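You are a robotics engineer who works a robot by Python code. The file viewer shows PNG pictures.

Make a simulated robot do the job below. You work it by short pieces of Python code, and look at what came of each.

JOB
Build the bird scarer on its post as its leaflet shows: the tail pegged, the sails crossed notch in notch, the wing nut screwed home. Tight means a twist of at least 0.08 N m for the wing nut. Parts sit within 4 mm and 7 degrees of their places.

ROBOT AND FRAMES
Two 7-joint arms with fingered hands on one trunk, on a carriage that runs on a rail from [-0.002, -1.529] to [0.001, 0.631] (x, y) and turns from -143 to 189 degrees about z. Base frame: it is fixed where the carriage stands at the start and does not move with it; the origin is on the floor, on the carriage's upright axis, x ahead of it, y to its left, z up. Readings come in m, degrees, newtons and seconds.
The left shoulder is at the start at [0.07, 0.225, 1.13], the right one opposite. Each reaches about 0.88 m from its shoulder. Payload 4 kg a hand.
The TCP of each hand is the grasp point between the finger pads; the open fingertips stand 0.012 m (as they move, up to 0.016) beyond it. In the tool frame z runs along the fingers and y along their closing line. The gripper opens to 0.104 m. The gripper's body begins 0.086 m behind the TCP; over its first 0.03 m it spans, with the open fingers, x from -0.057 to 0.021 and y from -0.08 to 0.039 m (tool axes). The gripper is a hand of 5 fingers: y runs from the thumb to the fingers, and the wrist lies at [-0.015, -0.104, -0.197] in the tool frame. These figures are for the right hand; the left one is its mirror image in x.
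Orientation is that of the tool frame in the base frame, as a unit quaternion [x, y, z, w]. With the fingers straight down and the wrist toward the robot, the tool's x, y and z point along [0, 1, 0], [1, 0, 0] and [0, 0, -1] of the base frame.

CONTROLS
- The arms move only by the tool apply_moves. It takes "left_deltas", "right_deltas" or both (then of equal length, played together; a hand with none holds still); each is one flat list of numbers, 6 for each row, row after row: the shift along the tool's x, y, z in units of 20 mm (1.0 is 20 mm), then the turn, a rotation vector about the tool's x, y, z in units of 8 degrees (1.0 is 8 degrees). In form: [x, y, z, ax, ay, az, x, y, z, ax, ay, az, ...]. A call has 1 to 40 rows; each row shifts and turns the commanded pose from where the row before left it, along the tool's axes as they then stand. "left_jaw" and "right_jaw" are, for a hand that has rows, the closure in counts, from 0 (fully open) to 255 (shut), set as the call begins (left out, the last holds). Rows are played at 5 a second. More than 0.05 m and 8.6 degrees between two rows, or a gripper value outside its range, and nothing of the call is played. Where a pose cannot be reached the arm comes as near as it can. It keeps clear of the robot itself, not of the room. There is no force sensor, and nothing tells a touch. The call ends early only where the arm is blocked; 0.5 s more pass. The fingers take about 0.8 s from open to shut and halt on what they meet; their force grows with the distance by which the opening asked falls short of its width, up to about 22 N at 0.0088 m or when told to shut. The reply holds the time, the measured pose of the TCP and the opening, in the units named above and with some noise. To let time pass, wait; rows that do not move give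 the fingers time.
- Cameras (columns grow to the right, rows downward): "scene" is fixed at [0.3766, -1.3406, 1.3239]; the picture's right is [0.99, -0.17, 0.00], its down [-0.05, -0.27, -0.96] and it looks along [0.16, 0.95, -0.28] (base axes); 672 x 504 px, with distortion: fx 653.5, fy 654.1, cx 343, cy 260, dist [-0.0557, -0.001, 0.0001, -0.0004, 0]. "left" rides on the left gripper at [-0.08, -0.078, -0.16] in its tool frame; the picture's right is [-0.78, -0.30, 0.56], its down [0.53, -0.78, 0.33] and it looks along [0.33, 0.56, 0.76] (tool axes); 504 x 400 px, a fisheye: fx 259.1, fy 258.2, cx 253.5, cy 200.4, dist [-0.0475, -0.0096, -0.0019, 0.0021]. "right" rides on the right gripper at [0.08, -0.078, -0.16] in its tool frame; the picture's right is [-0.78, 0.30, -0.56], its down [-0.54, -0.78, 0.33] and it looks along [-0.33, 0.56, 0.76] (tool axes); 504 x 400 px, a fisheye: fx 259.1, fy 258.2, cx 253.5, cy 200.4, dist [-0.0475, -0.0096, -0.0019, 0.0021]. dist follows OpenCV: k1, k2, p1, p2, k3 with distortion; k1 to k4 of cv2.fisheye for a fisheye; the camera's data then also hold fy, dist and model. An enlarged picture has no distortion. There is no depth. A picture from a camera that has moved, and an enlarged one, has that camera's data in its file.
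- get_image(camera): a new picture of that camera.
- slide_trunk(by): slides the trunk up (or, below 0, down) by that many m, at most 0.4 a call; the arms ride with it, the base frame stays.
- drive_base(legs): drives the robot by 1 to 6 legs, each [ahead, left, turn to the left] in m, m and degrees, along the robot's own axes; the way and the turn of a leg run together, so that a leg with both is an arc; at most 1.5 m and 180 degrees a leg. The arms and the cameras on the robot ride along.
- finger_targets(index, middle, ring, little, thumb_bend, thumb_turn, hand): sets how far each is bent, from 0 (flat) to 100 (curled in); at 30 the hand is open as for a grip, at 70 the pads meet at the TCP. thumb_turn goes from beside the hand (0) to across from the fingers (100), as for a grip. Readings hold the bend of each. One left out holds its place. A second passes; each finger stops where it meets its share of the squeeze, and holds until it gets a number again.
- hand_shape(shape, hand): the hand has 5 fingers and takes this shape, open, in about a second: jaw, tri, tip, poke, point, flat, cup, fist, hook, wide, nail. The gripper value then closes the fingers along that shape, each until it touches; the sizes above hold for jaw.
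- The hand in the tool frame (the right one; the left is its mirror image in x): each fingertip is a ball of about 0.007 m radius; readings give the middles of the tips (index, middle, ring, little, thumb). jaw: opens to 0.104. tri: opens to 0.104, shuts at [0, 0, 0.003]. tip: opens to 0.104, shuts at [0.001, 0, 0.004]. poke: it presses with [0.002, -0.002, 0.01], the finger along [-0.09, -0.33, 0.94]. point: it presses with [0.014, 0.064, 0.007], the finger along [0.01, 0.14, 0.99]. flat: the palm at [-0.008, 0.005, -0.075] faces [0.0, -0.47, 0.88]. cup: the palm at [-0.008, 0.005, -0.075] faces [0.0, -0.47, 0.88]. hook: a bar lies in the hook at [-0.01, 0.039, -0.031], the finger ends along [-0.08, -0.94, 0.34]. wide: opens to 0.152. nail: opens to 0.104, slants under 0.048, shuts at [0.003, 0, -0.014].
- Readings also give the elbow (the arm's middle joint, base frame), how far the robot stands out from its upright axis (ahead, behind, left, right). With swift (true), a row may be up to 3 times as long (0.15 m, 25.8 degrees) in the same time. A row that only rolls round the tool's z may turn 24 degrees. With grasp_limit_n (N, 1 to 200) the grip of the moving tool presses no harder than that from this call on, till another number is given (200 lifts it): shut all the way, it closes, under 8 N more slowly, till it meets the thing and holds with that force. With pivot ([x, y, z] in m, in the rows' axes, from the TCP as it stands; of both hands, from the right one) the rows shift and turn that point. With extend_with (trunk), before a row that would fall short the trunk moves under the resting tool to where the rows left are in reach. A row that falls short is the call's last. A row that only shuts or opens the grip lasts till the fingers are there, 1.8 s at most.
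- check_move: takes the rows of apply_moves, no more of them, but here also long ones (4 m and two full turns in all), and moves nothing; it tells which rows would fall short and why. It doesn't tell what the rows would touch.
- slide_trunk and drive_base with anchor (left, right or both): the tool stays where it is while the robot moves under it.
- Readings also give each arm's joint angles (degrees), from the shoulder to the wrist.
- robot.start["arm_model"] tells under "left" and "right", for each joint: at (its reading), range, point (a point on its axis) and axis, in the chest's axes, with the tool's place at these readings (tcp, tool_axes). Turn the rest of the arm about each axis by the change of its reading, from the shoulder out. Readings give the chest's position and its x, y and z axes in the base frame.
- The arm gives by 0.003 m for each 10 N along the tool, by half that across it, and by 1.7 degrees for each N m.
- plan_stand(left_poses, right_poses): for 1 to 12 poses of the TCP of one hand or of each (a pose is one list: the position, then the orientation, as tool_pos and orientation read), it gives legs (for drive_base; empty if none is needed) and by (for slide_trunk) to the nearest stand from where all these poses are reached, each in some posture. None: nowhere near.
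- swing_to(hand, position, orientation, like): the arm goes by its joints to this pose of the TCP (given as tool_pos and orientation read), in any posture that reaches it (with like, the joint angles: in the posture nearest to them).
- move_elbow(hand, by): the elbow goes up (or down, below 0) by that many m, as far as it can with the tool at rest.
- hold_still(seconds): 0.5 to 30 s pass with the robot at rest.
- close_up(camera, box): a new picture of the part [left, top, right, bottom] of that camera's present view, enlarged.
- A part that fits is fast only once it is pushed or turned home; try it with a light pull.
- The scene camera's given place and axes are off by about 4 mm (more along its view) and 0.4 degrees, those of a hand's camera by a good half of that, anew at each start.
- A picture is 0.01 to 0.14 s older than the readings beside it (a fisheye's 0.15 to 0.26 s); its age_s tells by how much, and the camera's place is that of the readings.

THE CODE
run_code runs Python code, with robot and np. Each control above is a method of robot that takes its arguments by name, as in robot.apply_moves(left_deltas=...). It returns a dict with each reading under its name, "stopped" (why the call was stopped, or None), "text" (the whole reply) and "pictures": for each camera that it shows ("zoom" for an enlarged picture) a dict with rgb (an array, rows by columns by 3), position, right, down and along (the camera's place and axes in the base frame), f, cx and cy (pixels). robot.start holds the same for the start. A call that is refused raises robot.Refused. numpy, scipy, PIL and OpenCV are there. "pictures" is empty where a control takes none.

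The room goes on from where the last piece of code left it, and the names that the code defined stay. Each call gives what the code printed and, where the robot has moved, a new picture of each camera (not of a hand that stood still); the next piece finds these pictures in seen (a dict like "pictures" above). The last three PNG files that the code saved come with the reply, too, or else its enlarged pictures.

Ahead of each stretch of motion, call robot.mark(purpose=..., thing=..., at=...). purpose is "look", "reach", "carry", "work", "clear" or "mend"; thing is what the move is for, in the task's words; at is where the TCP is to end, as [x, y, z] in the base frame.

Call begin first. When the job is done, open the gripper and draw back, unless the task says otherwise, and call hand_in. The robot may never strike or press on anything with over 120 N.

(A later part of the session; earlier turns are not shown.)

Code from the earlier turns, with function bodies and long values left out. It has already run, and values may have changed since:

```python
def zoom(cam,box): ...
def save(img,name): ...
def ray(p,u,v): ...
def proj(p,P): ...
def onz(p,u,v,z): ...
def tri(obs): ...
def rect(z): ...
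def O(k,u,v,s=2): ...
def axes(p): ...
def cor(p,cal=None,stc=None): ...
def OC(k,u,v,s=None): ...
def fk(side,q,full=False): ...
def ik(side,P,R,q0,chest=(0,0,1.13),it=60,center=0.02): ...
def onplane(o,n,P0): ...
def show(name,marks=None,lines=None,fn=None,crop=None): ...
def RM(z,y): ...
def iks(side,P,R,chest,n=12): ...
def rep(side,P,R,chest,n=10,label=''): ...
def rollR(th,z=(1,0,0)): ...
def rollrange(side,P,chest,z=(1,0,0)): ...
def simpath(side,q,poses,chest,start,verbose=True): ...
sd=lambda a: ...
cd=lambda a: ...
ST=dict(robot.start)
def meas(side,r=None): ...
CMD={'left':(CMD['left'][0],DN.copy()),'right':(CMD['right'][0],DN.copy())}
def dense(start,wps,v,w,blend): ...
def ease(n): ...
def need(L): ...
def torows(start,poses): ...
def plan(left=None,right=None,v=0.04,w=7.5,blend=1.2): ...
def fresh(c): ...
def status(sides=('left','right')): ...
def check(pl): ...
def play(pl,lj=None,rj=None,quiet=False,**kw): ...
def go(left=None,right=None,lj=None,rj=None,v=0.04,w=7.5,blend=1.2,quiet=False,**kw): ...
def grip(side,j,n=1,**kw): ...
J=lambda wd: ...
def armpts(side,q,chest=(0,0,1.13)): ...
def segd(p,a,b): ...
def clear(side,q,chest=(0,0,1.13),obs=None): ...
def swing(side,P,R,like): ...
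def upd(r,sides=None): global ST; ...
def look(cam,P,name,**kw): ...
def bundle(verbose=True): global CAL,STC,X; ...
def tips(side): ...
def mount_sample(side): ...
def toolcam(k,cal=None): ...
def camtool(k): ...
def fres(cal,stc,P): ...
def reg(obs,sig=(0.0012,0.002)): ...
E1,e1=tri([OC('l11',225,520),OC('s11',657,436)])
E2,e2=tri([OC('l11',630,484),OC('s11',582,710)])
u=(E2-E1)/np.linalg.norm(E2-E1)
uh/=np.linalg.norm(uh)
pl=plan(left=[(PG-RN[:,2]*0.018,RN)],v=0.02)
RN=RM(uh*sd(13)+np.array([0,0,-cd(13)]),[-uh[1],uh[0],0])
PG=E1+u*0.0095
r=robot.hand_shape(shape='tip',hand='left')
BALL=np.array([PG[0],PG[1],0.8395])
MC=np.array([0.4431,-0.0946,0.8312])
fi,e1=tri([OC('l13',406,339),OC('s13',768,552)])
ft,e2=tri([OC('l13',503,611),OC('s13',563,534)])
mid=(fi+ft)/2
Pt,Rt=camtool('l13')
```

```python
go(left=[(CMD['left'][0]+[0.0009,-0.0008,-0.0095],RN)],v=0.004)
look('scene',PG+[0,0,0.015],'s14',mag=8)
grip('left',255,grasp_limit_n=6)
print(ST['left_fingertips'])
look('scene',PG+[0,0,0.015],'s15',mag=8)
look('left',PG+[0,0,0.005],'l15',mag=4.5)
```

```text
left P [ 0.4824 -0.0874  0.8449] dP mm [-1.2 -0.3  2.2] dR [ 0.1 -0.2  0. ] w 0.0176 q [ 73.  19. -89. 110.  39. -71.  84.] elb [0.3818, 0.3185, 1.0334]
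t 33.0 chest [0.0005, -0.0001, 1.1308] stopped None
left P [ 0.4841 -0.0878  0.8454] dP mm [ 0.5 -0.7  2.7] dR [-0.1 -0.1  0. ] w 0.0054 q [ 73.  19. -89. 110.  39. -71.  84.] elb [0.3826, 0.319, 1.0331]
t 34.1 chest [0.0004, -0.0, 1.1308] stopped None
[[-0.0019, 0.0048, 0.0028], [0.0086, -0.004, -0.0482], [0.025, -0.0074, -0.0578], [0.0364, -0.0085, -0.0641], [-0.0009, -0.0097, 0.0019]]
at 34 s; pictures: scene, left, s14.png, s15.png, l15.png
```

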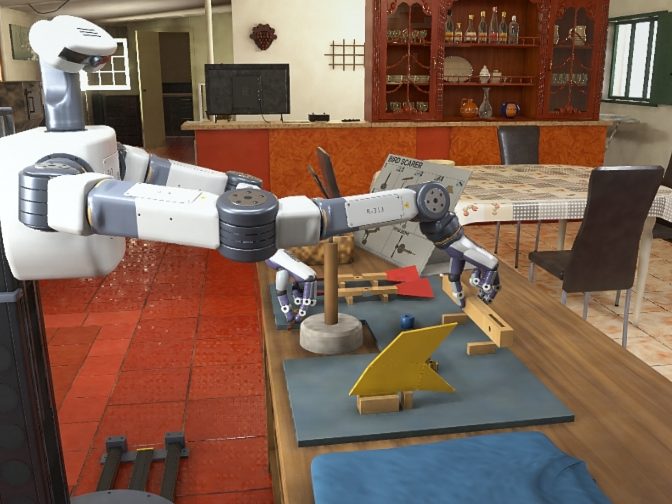

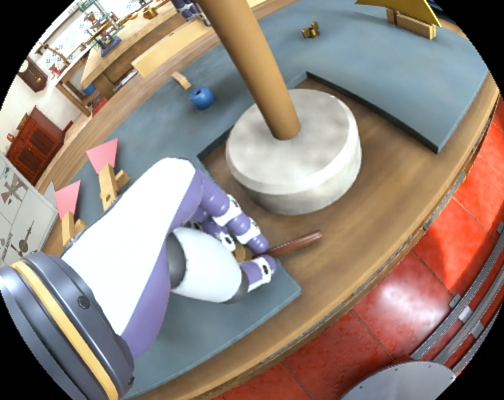

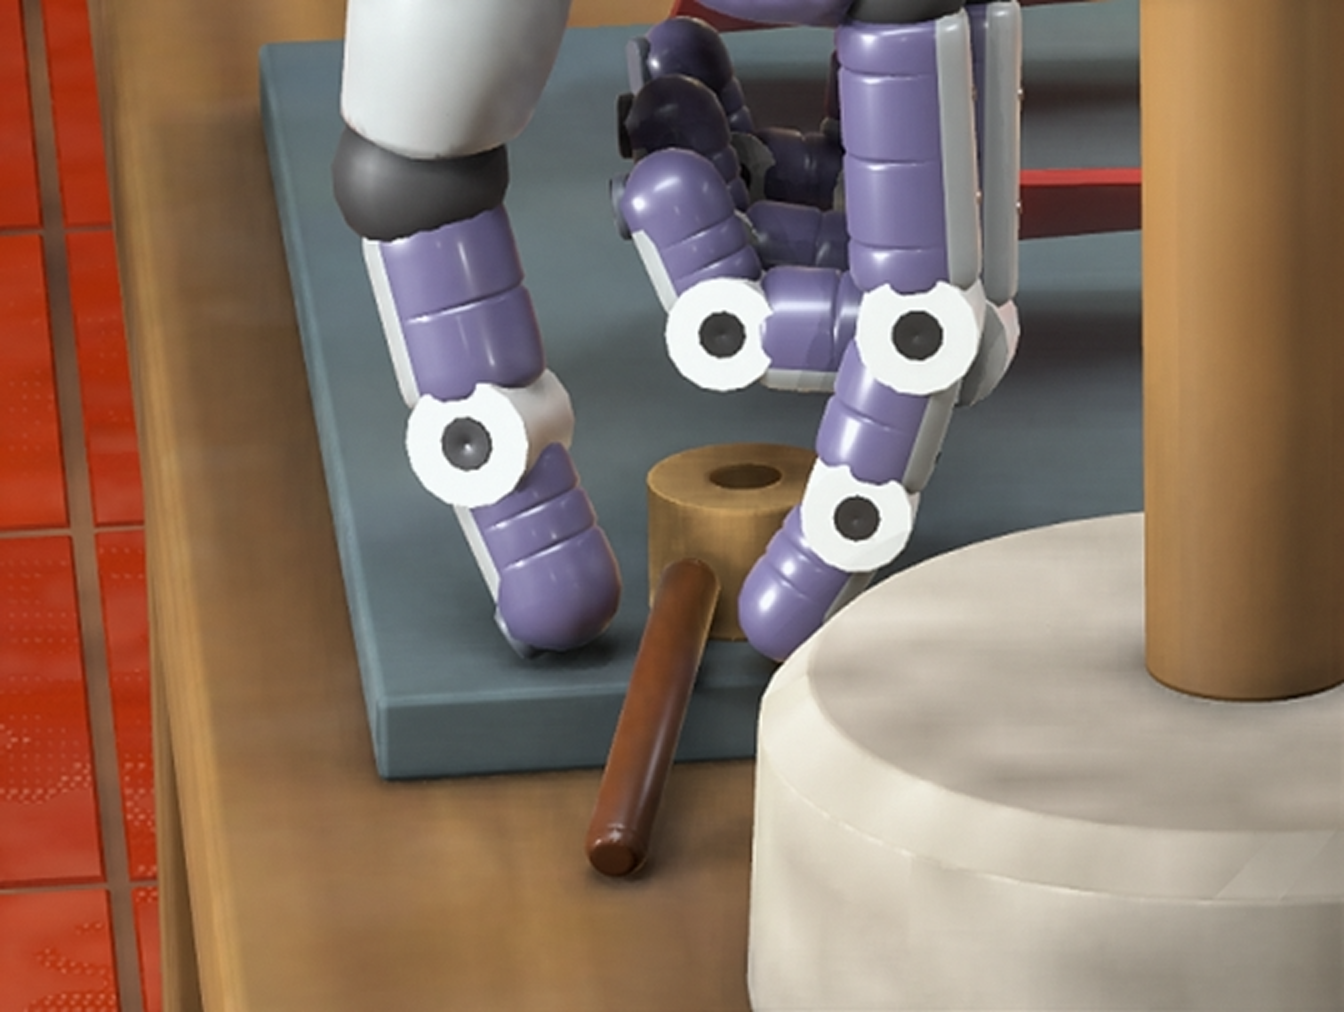

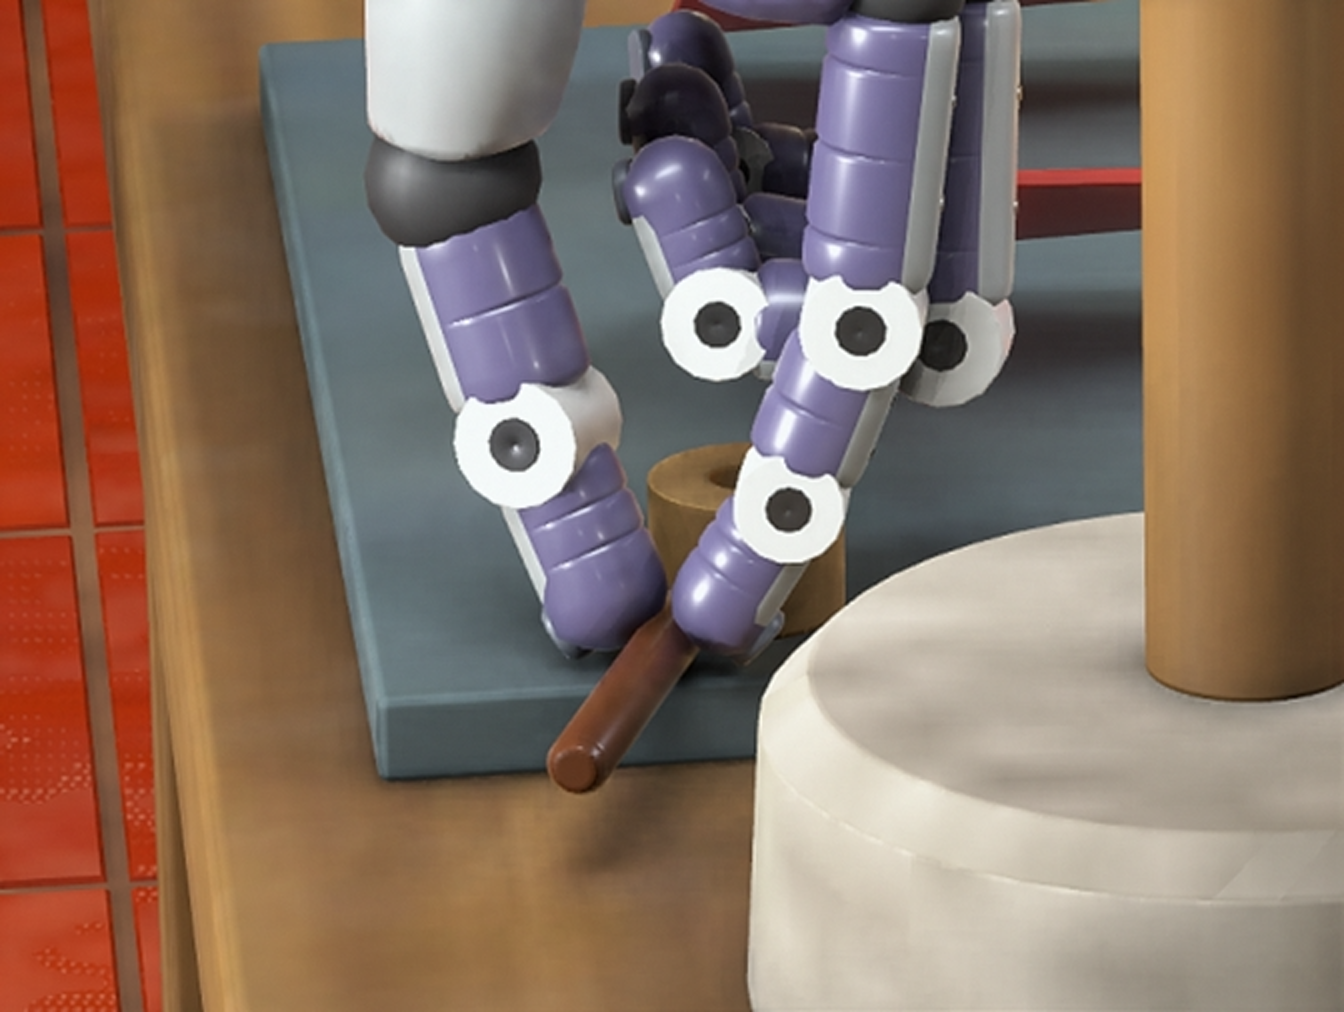

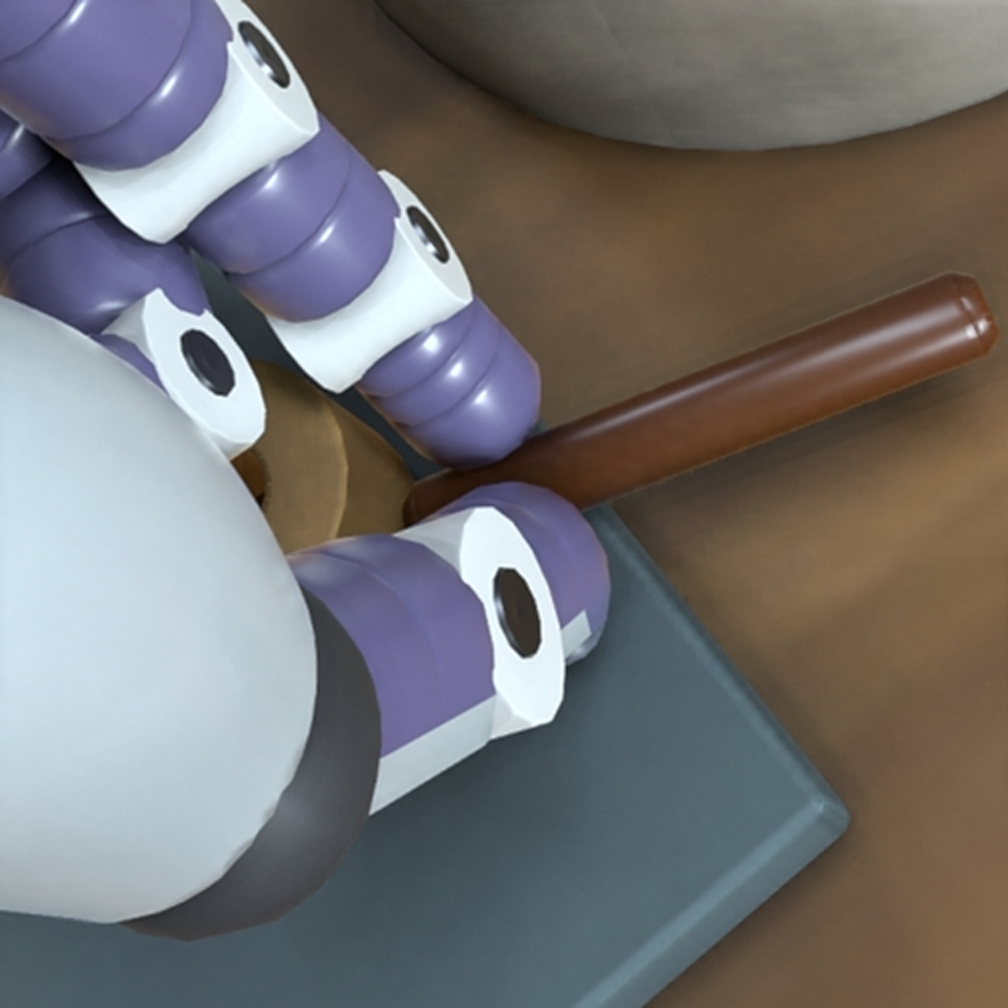

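```python
go(left=[(CMD['left'][0]+[-0.003,-0.005,0.0015],RN)],v=0.003,quiet=True)
grip('left',J(0.016))
look('scene',PG+[0,-0.01,0.01],'s16',mag=8)
look('left',PG+[-0.003,-0.015,0.0],'l16',mag=4.5)
```

```text
left P [ 0.4797 -0.0915  0.8448] dP mm [-0.9  0.6  0.6] dR [ 0.1 -0.2  0. ] w 0.018 q [ 72.  19. -89. 110.  38. -72.  85.] elb [0.3866, 0.3133, 1.0298]
t 36.5 chest [0.0006, -0.0001, 1.1308] stopped None
at 37 s; pictures: scene, left, s16.png, l16.png
```

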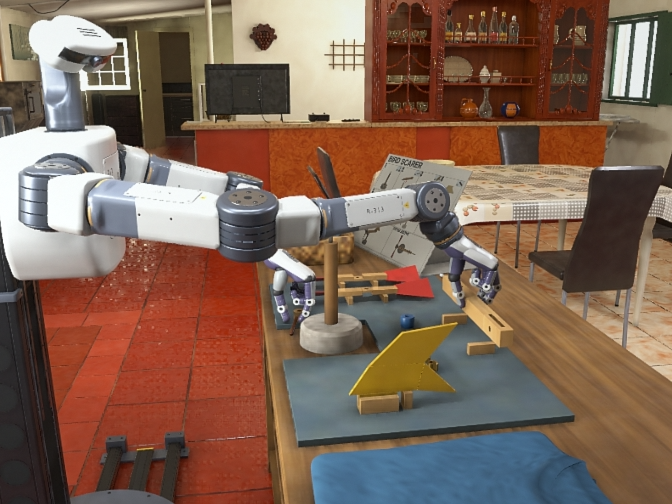

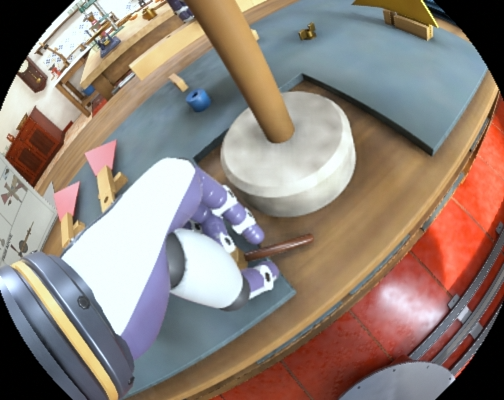

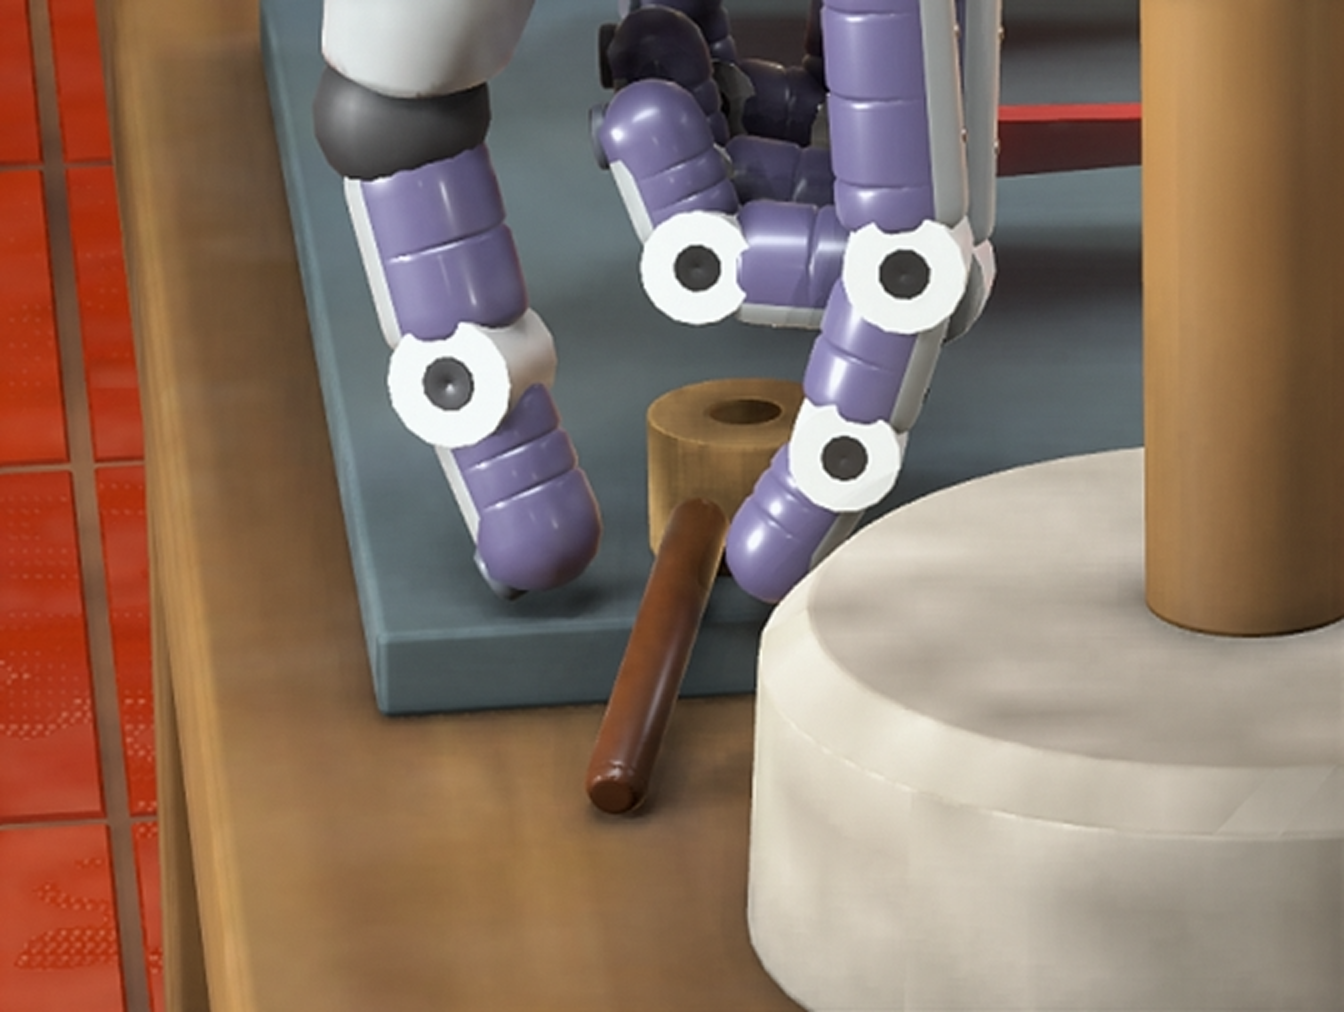

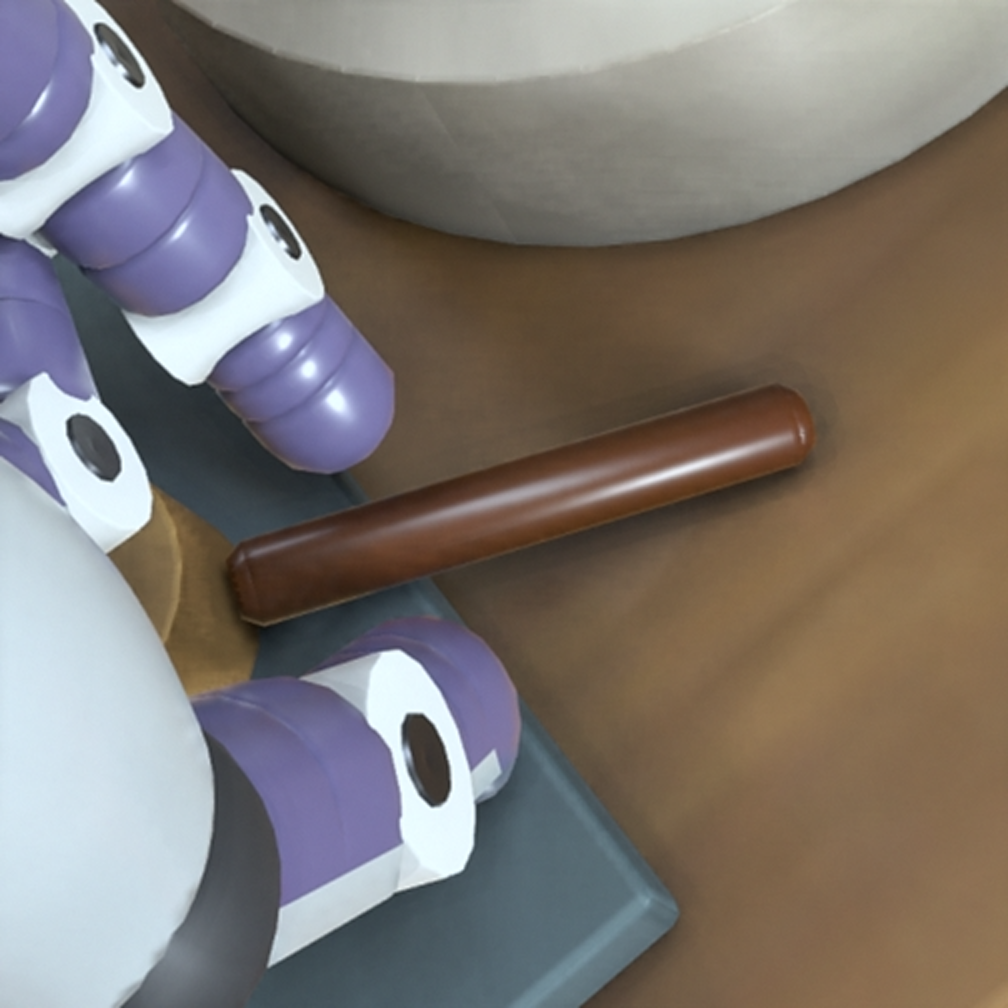

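```python
reg([('l16',678,912,MC)])
E1,e1=tri([OC('l16',238,590),OC('s16',699,525)]); E2,e2=tri([OC('l16',805,422),OC('s16',613,795)])
u=(E2-E1)/np.linalg.norm(E2-E1); print(E1,E2,e1,e2,np.linalg.norm(E2-E1),np.degrees(np.arctan2(u[1],u[0])))
fi,e1=tri([OC('l16',329,406),OC('s16',781,549)]); ft,e2=tri([OC('l16',434,705),OC('s16',540,530)]); mid=(fi+ft)/2
print(fi,ft,mid, 'mid in tool (cmd)',RN.T@(mid-CMD['left'][0]))
tb=RN.T@(mid-CMD['left'][0])
s_=(-0.1042-E1[1])/u[1]; PG=E1+u*s_; print(s_,PG)
uh2=np.array([-sd(9),-cd(9),0]); RN2=RM(uh2*sd(13)+np.array([0,0,-cd(13)]),[-uh2[1],uh2[0],0])
BALL=PG+[0,0,-0.0008]; T=BALL-RN2@tb
go(left=[(T+[0,0,0.0095],RN2),(T,RN2)],v=0.005,w=3,blend=0.3)
look('scene',PG+[0,0,0.01],'s17',mag=8)
look('left',PG,'l17',mag=4.5)
```

```text
reg left17 [-0.1 -2.5  1. ] [ 0.08 -0.01 -0.01] res [-0.  -0.3]
[ 0.4868 -0.0811  0.8395] [ 0.4705 -0.1316  0.8232] [0.0013 0.0013] [0.0006 0.0006] 0.055512431040263405 -107.88864090228127
[ 0.495  -0.0983  0.8418] [ 0.4652 -0.0899  0.8431] [ 0.4801 -0.0941  0.8424] mid in tool (cmd) [-0.0016  0.0001  0.0021]
0.025392814990694745 [ 0.4793 -0.1042  0.832 ]
left P [ 0.4784 -0.1021  0.835 ] dP mm [-1.2  0.1  2. ] dR [0. 0. 0.] w 0.0181 q [ 71.  15. -90. 109.  35. -78.  93.] elb [0.386, 0.2947, 1.0216]
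t 38.2 chest [-0.0006, -0.0004, 1.1301] stopped None
at 38 s; pictures: scene, left, s17.png, l17.png
```

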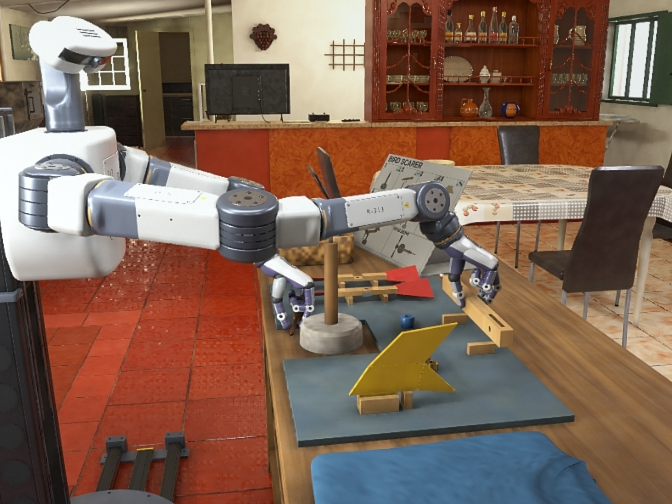

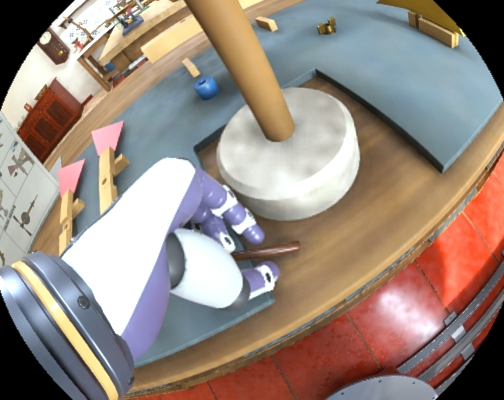

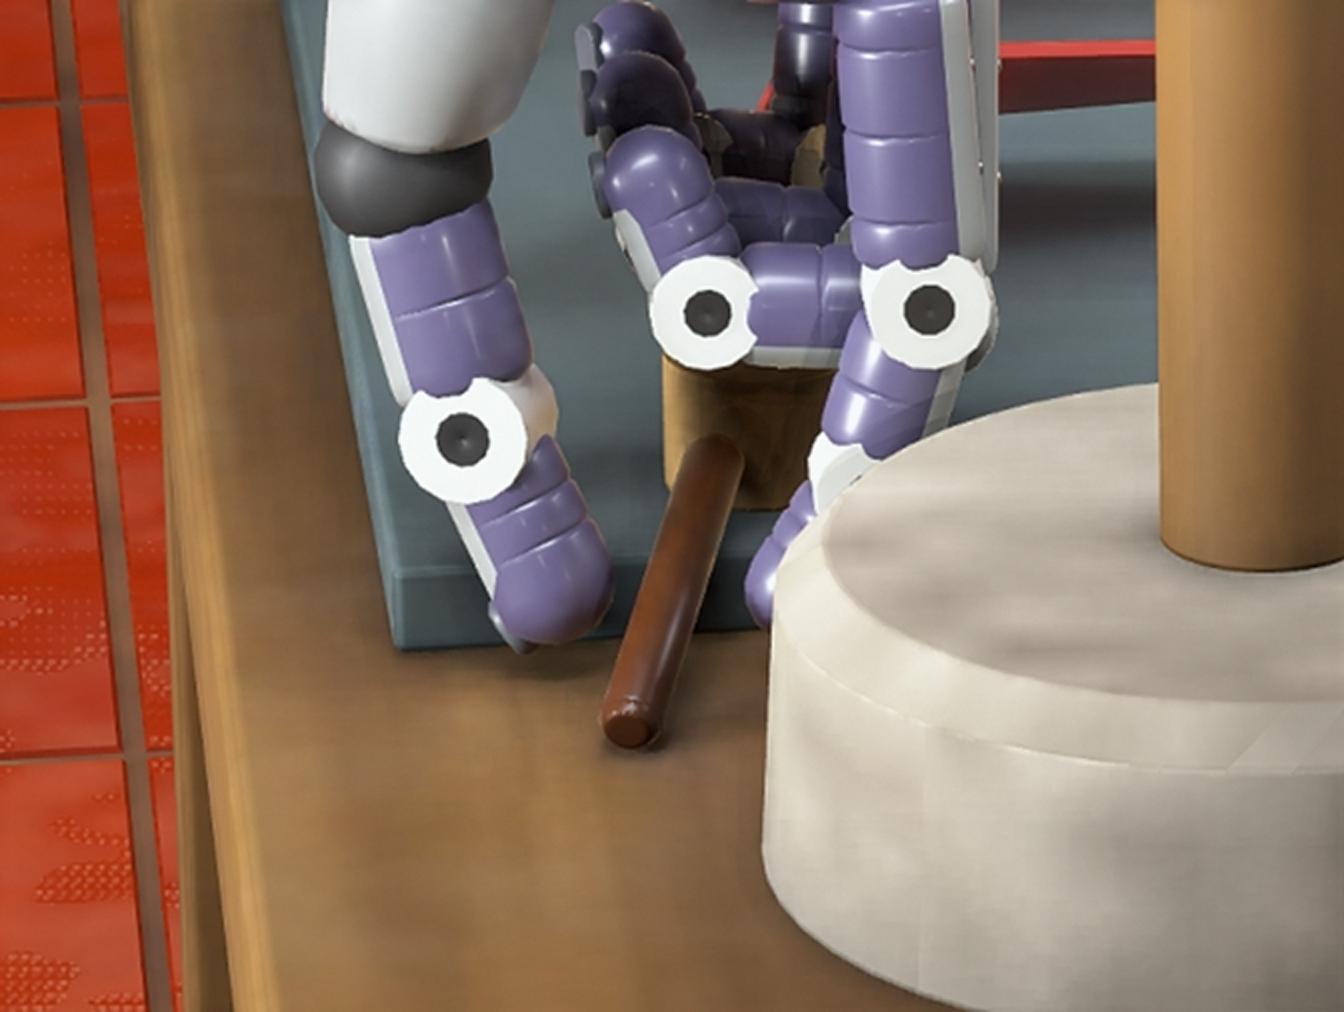

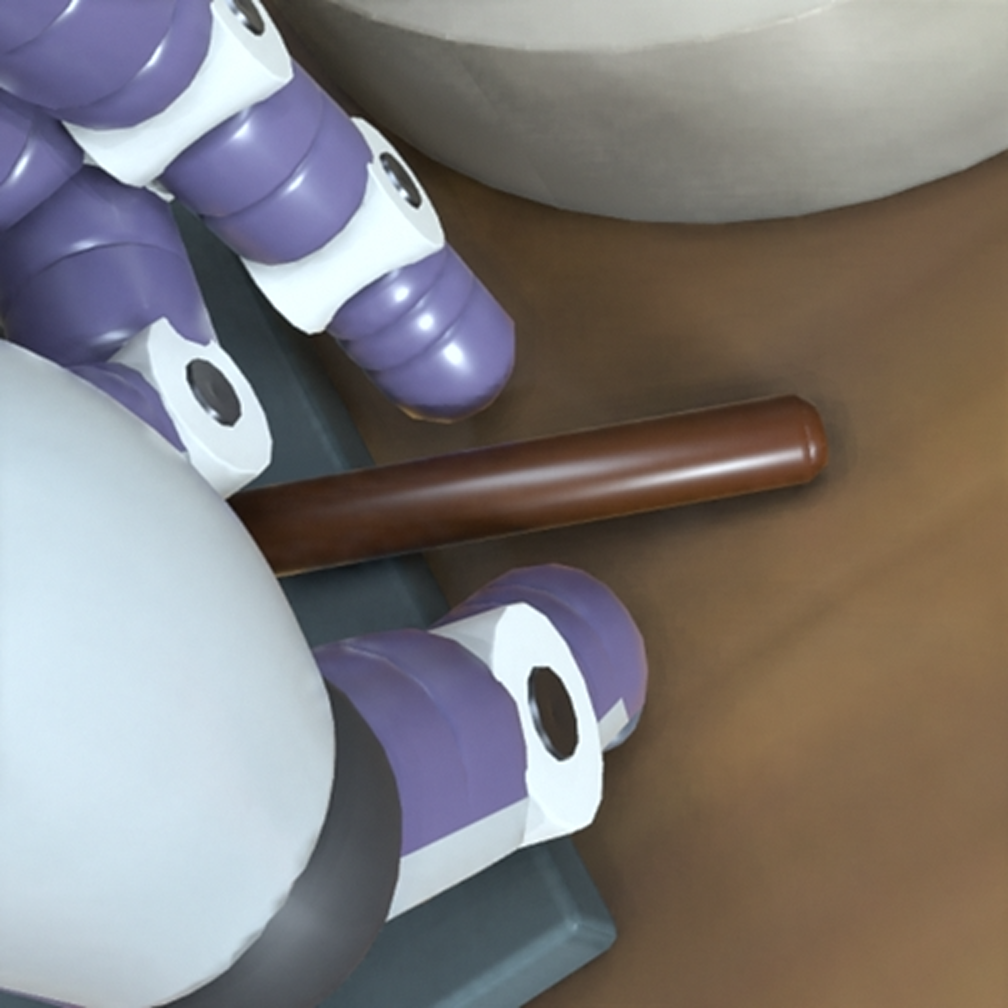

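```python
reg([('l17',616,940,MC),('l17',818,437,E2)])
fi,e1=tri([OC('l17',449,354),OC('s17',801,586)]); ft,e2=tri([OC('l17',560,652),OC('s17',554,585)]); mid=(fi+ft)/2
nrm=np.cross(u,np.cross([0,0,1],u)); nrm/=np.linalg.norm(nrm); lat=np.cross(nrm,u)
for p in (fi,ft,mid): print(p,'s',(p-E1)@u,'above',(p-E1)@nrm,'lat',(p-E1)@lat)
print(e1,e2)
```

```text
reg left18 [-0.4 -2.2 -0.1] [0.08 0.21 0.38] res [-6.9 -2.6  7.6  2.6]
[ 0.4944 -0.1071  0.8314] s 0.023799173901099077 above -0.001163170736875967 lat 0.015218947252097286
[ 0.4638 -0.1027  0.8319] s 0.028634667410747553 above 0.0008451943531391665 lat -0.015253244532927906
[ 0.4791 -0.1049  0.8317] s 0.026216920655923317 above -0.0001589881918683998 lat -1.7148640415338892e-05
[0.0004 0.0004] [0.0009 0.0009]
at 38 s; pictures: none, as the robot has not moved
```

```python
play({'left':[(CMD['left'][0]+[0,0,-0.0008],RN2)]},lj=J(0.016),quiet=True)
grip('left',255,grasp_limit_n=8)
print(ST['left_fingertips'])
look('scene',PG+[0,0,0.01],'s18',mag=8)
go(left=[(CMD['left'][0]+[0,0,0.012],RN2)],v=0.004)
print(ST['left_fingertips'])
look('scene',PG+[0,0,0.01],'s19',mag=8)
look('left',PG+[0,0,0.012],'l19',mag=4.5)
```

```text
left P [ 0.4793 -0.1014  0.8323] dP mm [-0.3  0.8  0.1] dR [ 0.1  0.  -0.1] w 0.0026 q [ 71.  15. -90. 109.  34. -77.  93.] elb [0.3852, 0.2933, 1.02]
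t 40.3 chest [-0.0005, -0.0003, 1.1301] stopped None
[[-0.0022, 0.0061, 0.0032], [0.0085, -0.004, -0.0502], [0.0247, -0.0081, -0.0581], [0.0361, -0.0085, -0.0638], [0.0, -0.0057, 0.0024]]
left P [ 0.4799 -0.1018  0.8464] dP mm [0.3 0.4 2.2] dR [ 0.1  0.  -0.1] w 0.0 q [ 72.  15. -89. 109.  36. -78.  92.] elb [0.3907, 0.2929, 1.028]
t 41.8 chest [-0.0005, -0.0003, 1.1301] stopped None
[[-0.0024, 0.0045, 0.0042], [0.0084, -0.0035, -0.0583], [0.0259, -0.006, -0.0638], [0.0368, -0.0068, -0.0702], [-0.0003, -0.0029, 0.0035]]
at 42 s; pictures: scene, left, s18.png, s19.png, l19.png
```

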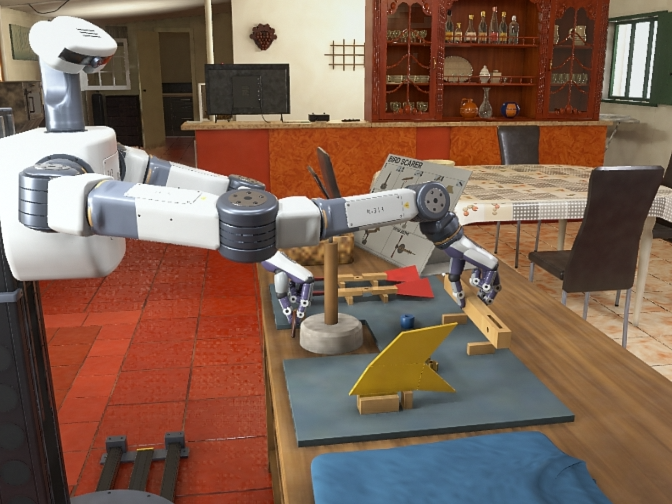

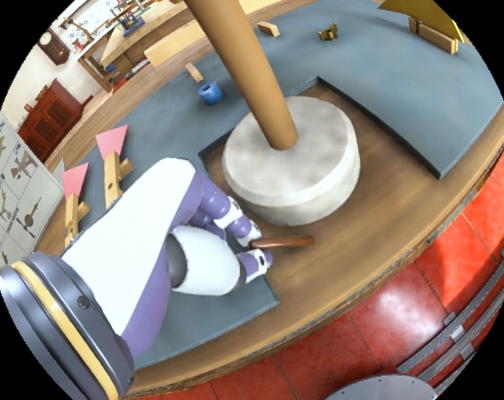

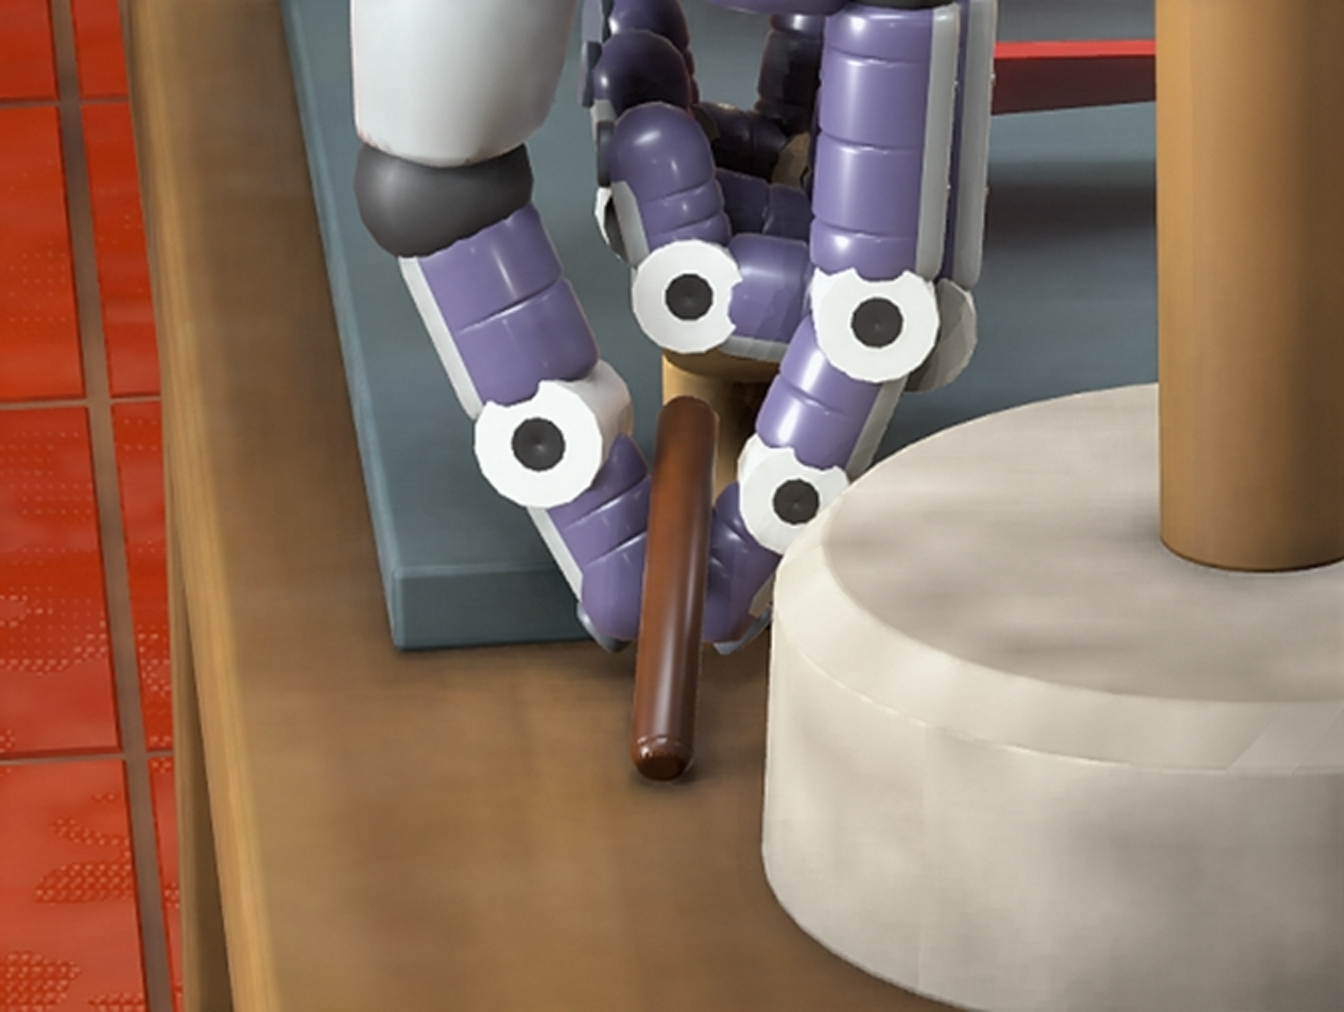

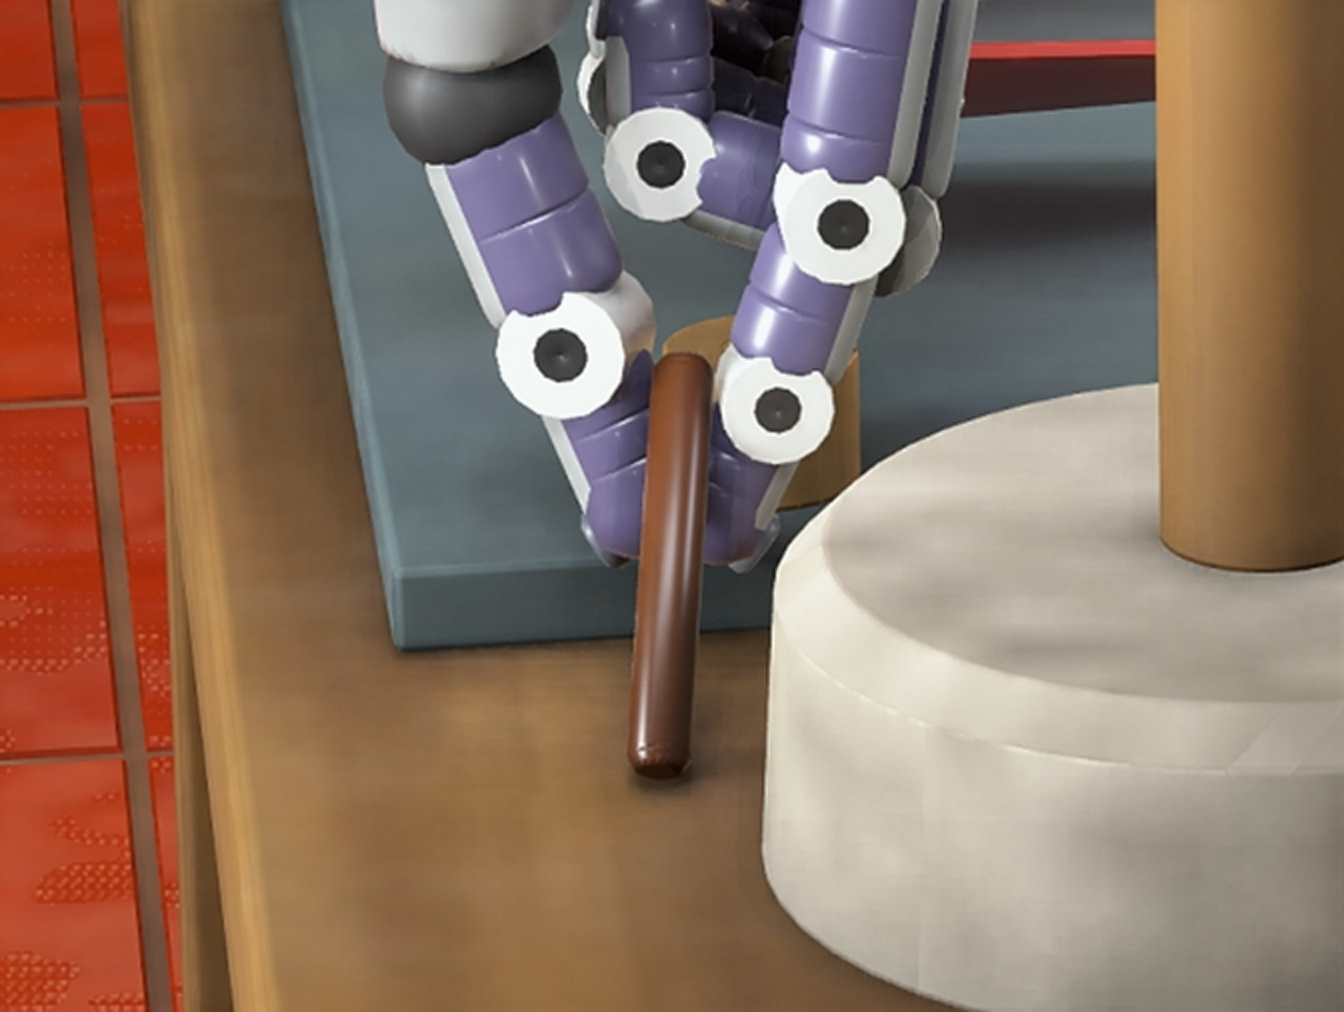

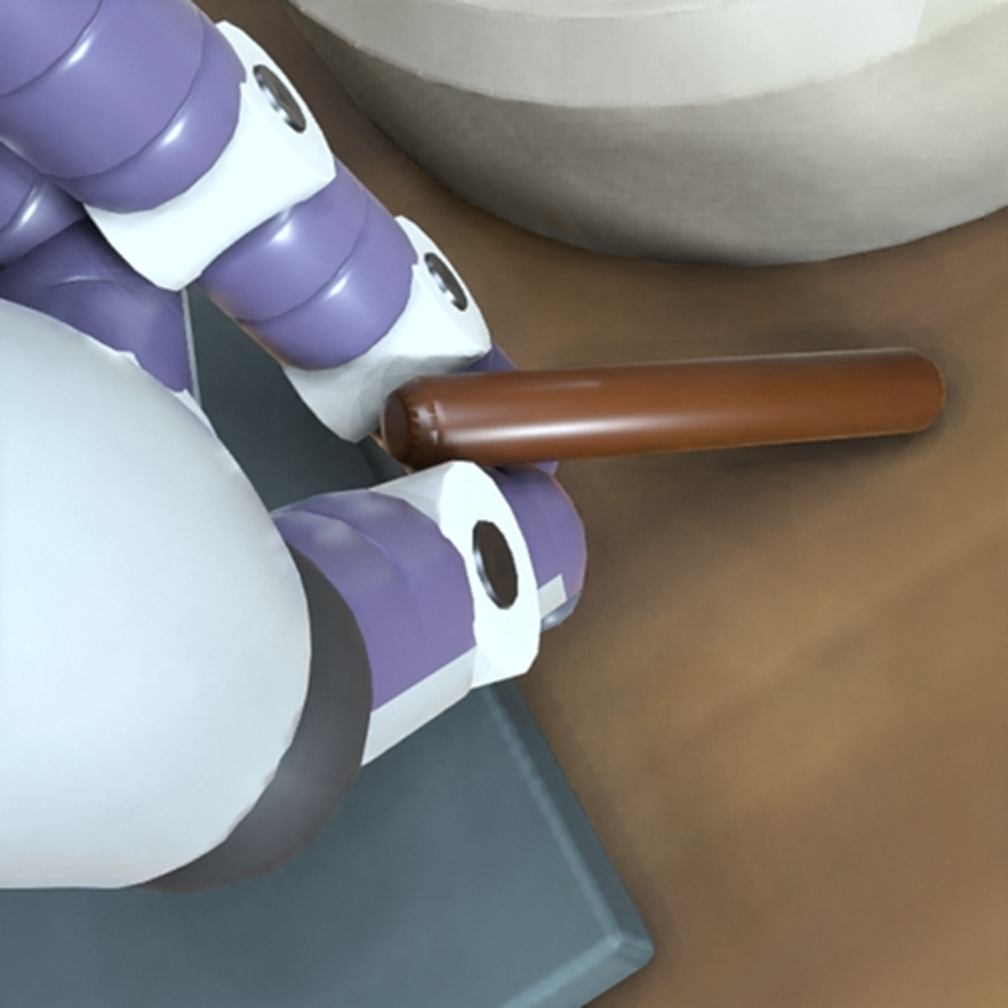

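```python
look('scene',[0.8,-0.26,0.91],'s20b',mag=5)
look('right',CMD['right'][0]+[0,0.06,0],'r20',mag=2.5)
print(ST['right_fingertips'],ST['right_gripper_width'])
reg([('l19',652,950,MC)])
E1,e1=tri([OC('l19',396,427),OC('s19',686,372)]); E2,e2=tri([OC('l19',928,388),OC('s19',659,766)])
u=(E2-E1)/np.linalg.norm(E2-E1); print(E1,E2,e1,e2,np.linalg.norm(E2-E1),u)
```

```text
[[0.0094, 0.0155, 0.0047], [-0.01, 0.0144, 0.0039], [-0.0251, -0.0058, -0.0664], [-0.0369, -0.0063, -0.0709], [0.0014, -0.0182, 0.0032]] 0.016
reg left19 [ 0.1 -2.   0.8] [ 0.07  0.   -0.01] res [ 0.  -0.3]
[ 0.4814 -0.1022  0.8598] [ 0.4733 -0.1415  0.8223] [0.0011 0.0011] [0.0006 0.0006] 0.05492130734059412 [-0.1475 -0.7156 -0.6828]
at 42 s; pictures: s20b.png, r20.png
```

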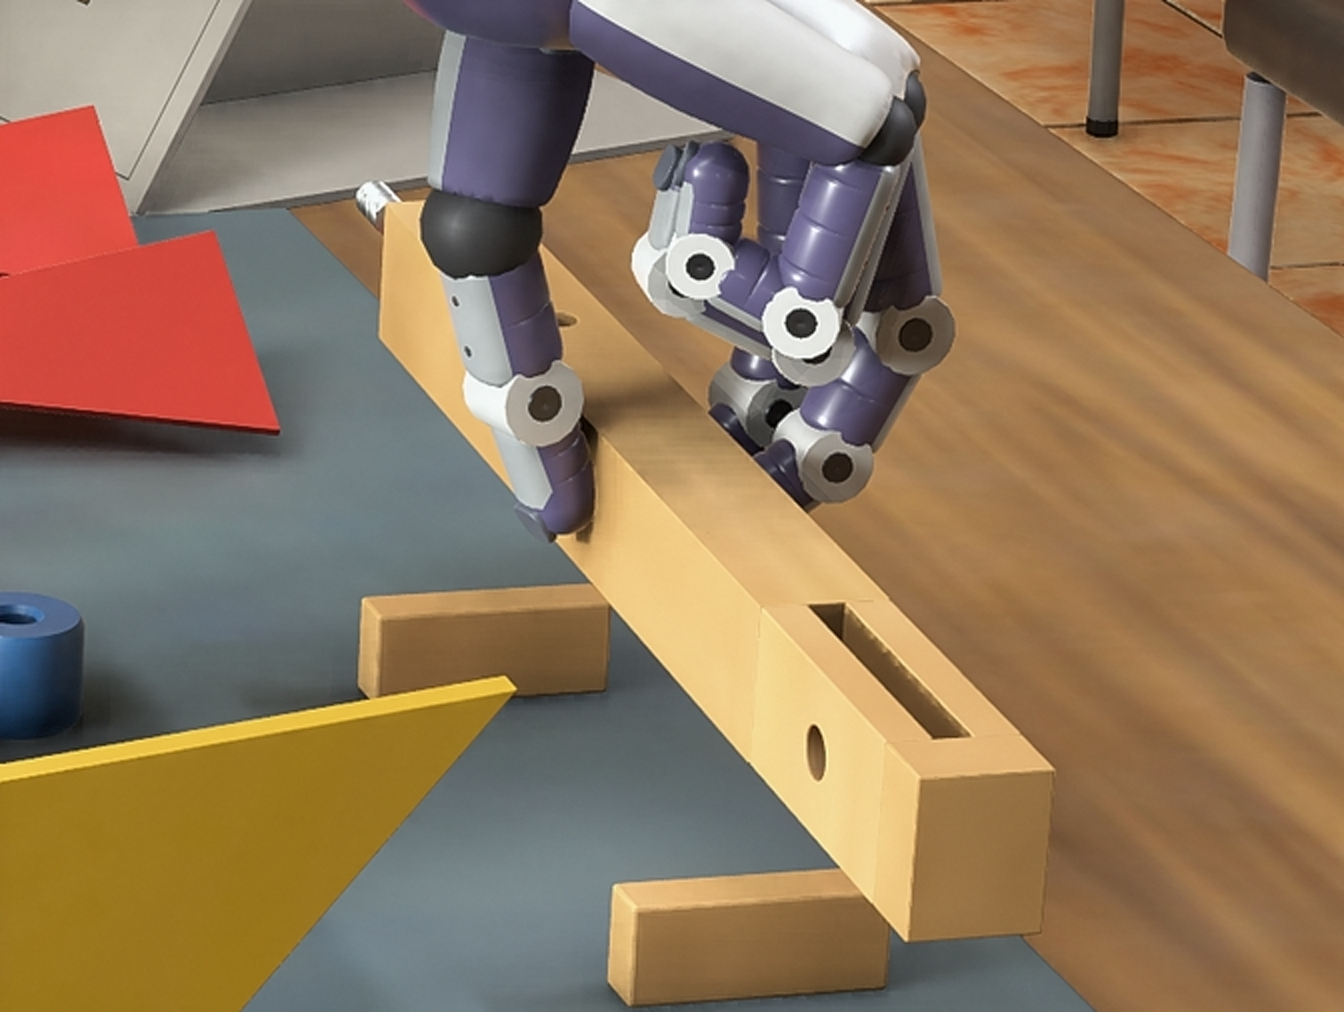

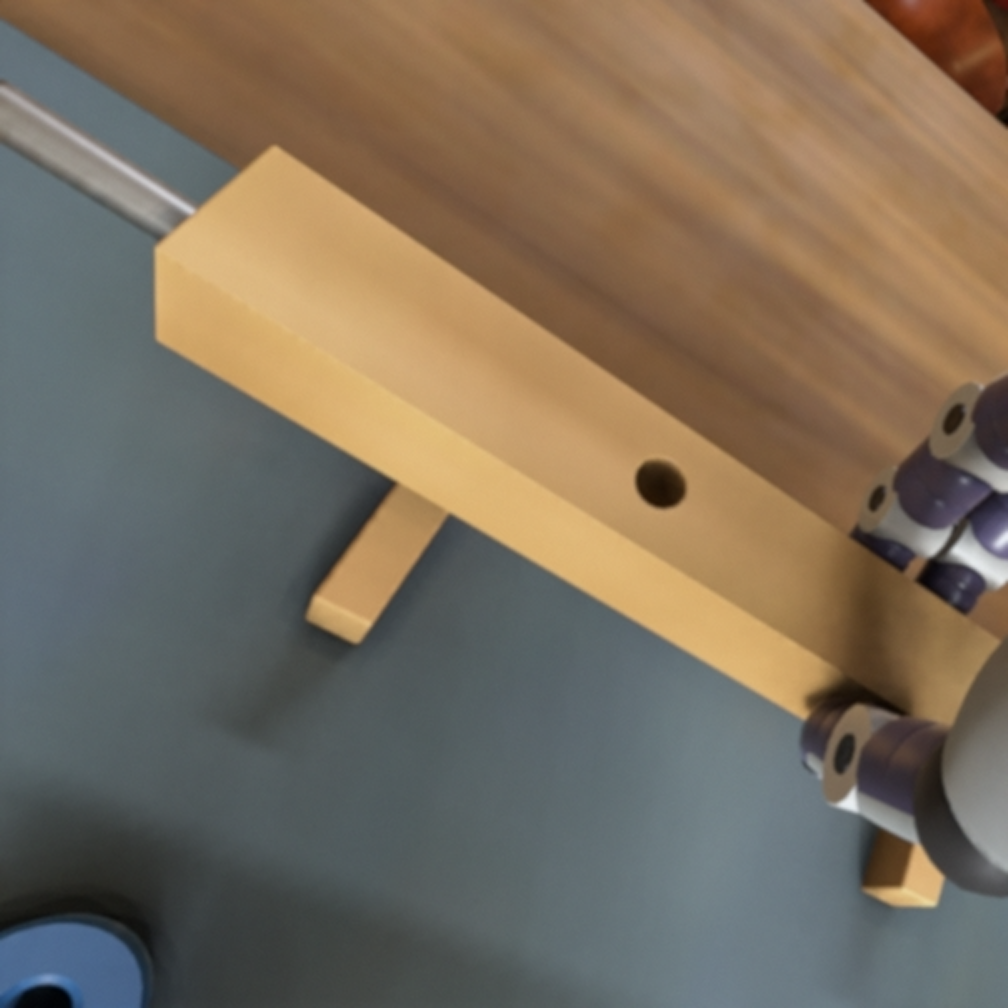

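```python
robot.mark(purpose='mend',thing='peg',at=[0.48,-0.102,0.835])
go(left=[(CMD['left'][0]+[0,0,-0.011],RN2)],v=0.004,quiet=True)
grip('left',J(0.012))
look('scene',PG+[0,-0.01,0.01],'s21',mag=8)
look('left',PG+[-0.003,-0.012,0.0],'l21',mag=4.5)
```

```text
left P [ 0.4788 -0.1026  0.834 ] dP mm [-0.8 -0.4  0.8] dR [0. 0. 0.] w 0.015 q [ 71.  15. -90. 109.  34. -78.  92.] elb [0.3835, 0.295, 1.0186]
t 44.7 chest [-0.0006, -0.0006, 1.1301] stopped None
at 45 s; pictures: scene, left, s21.png, l21.png
```

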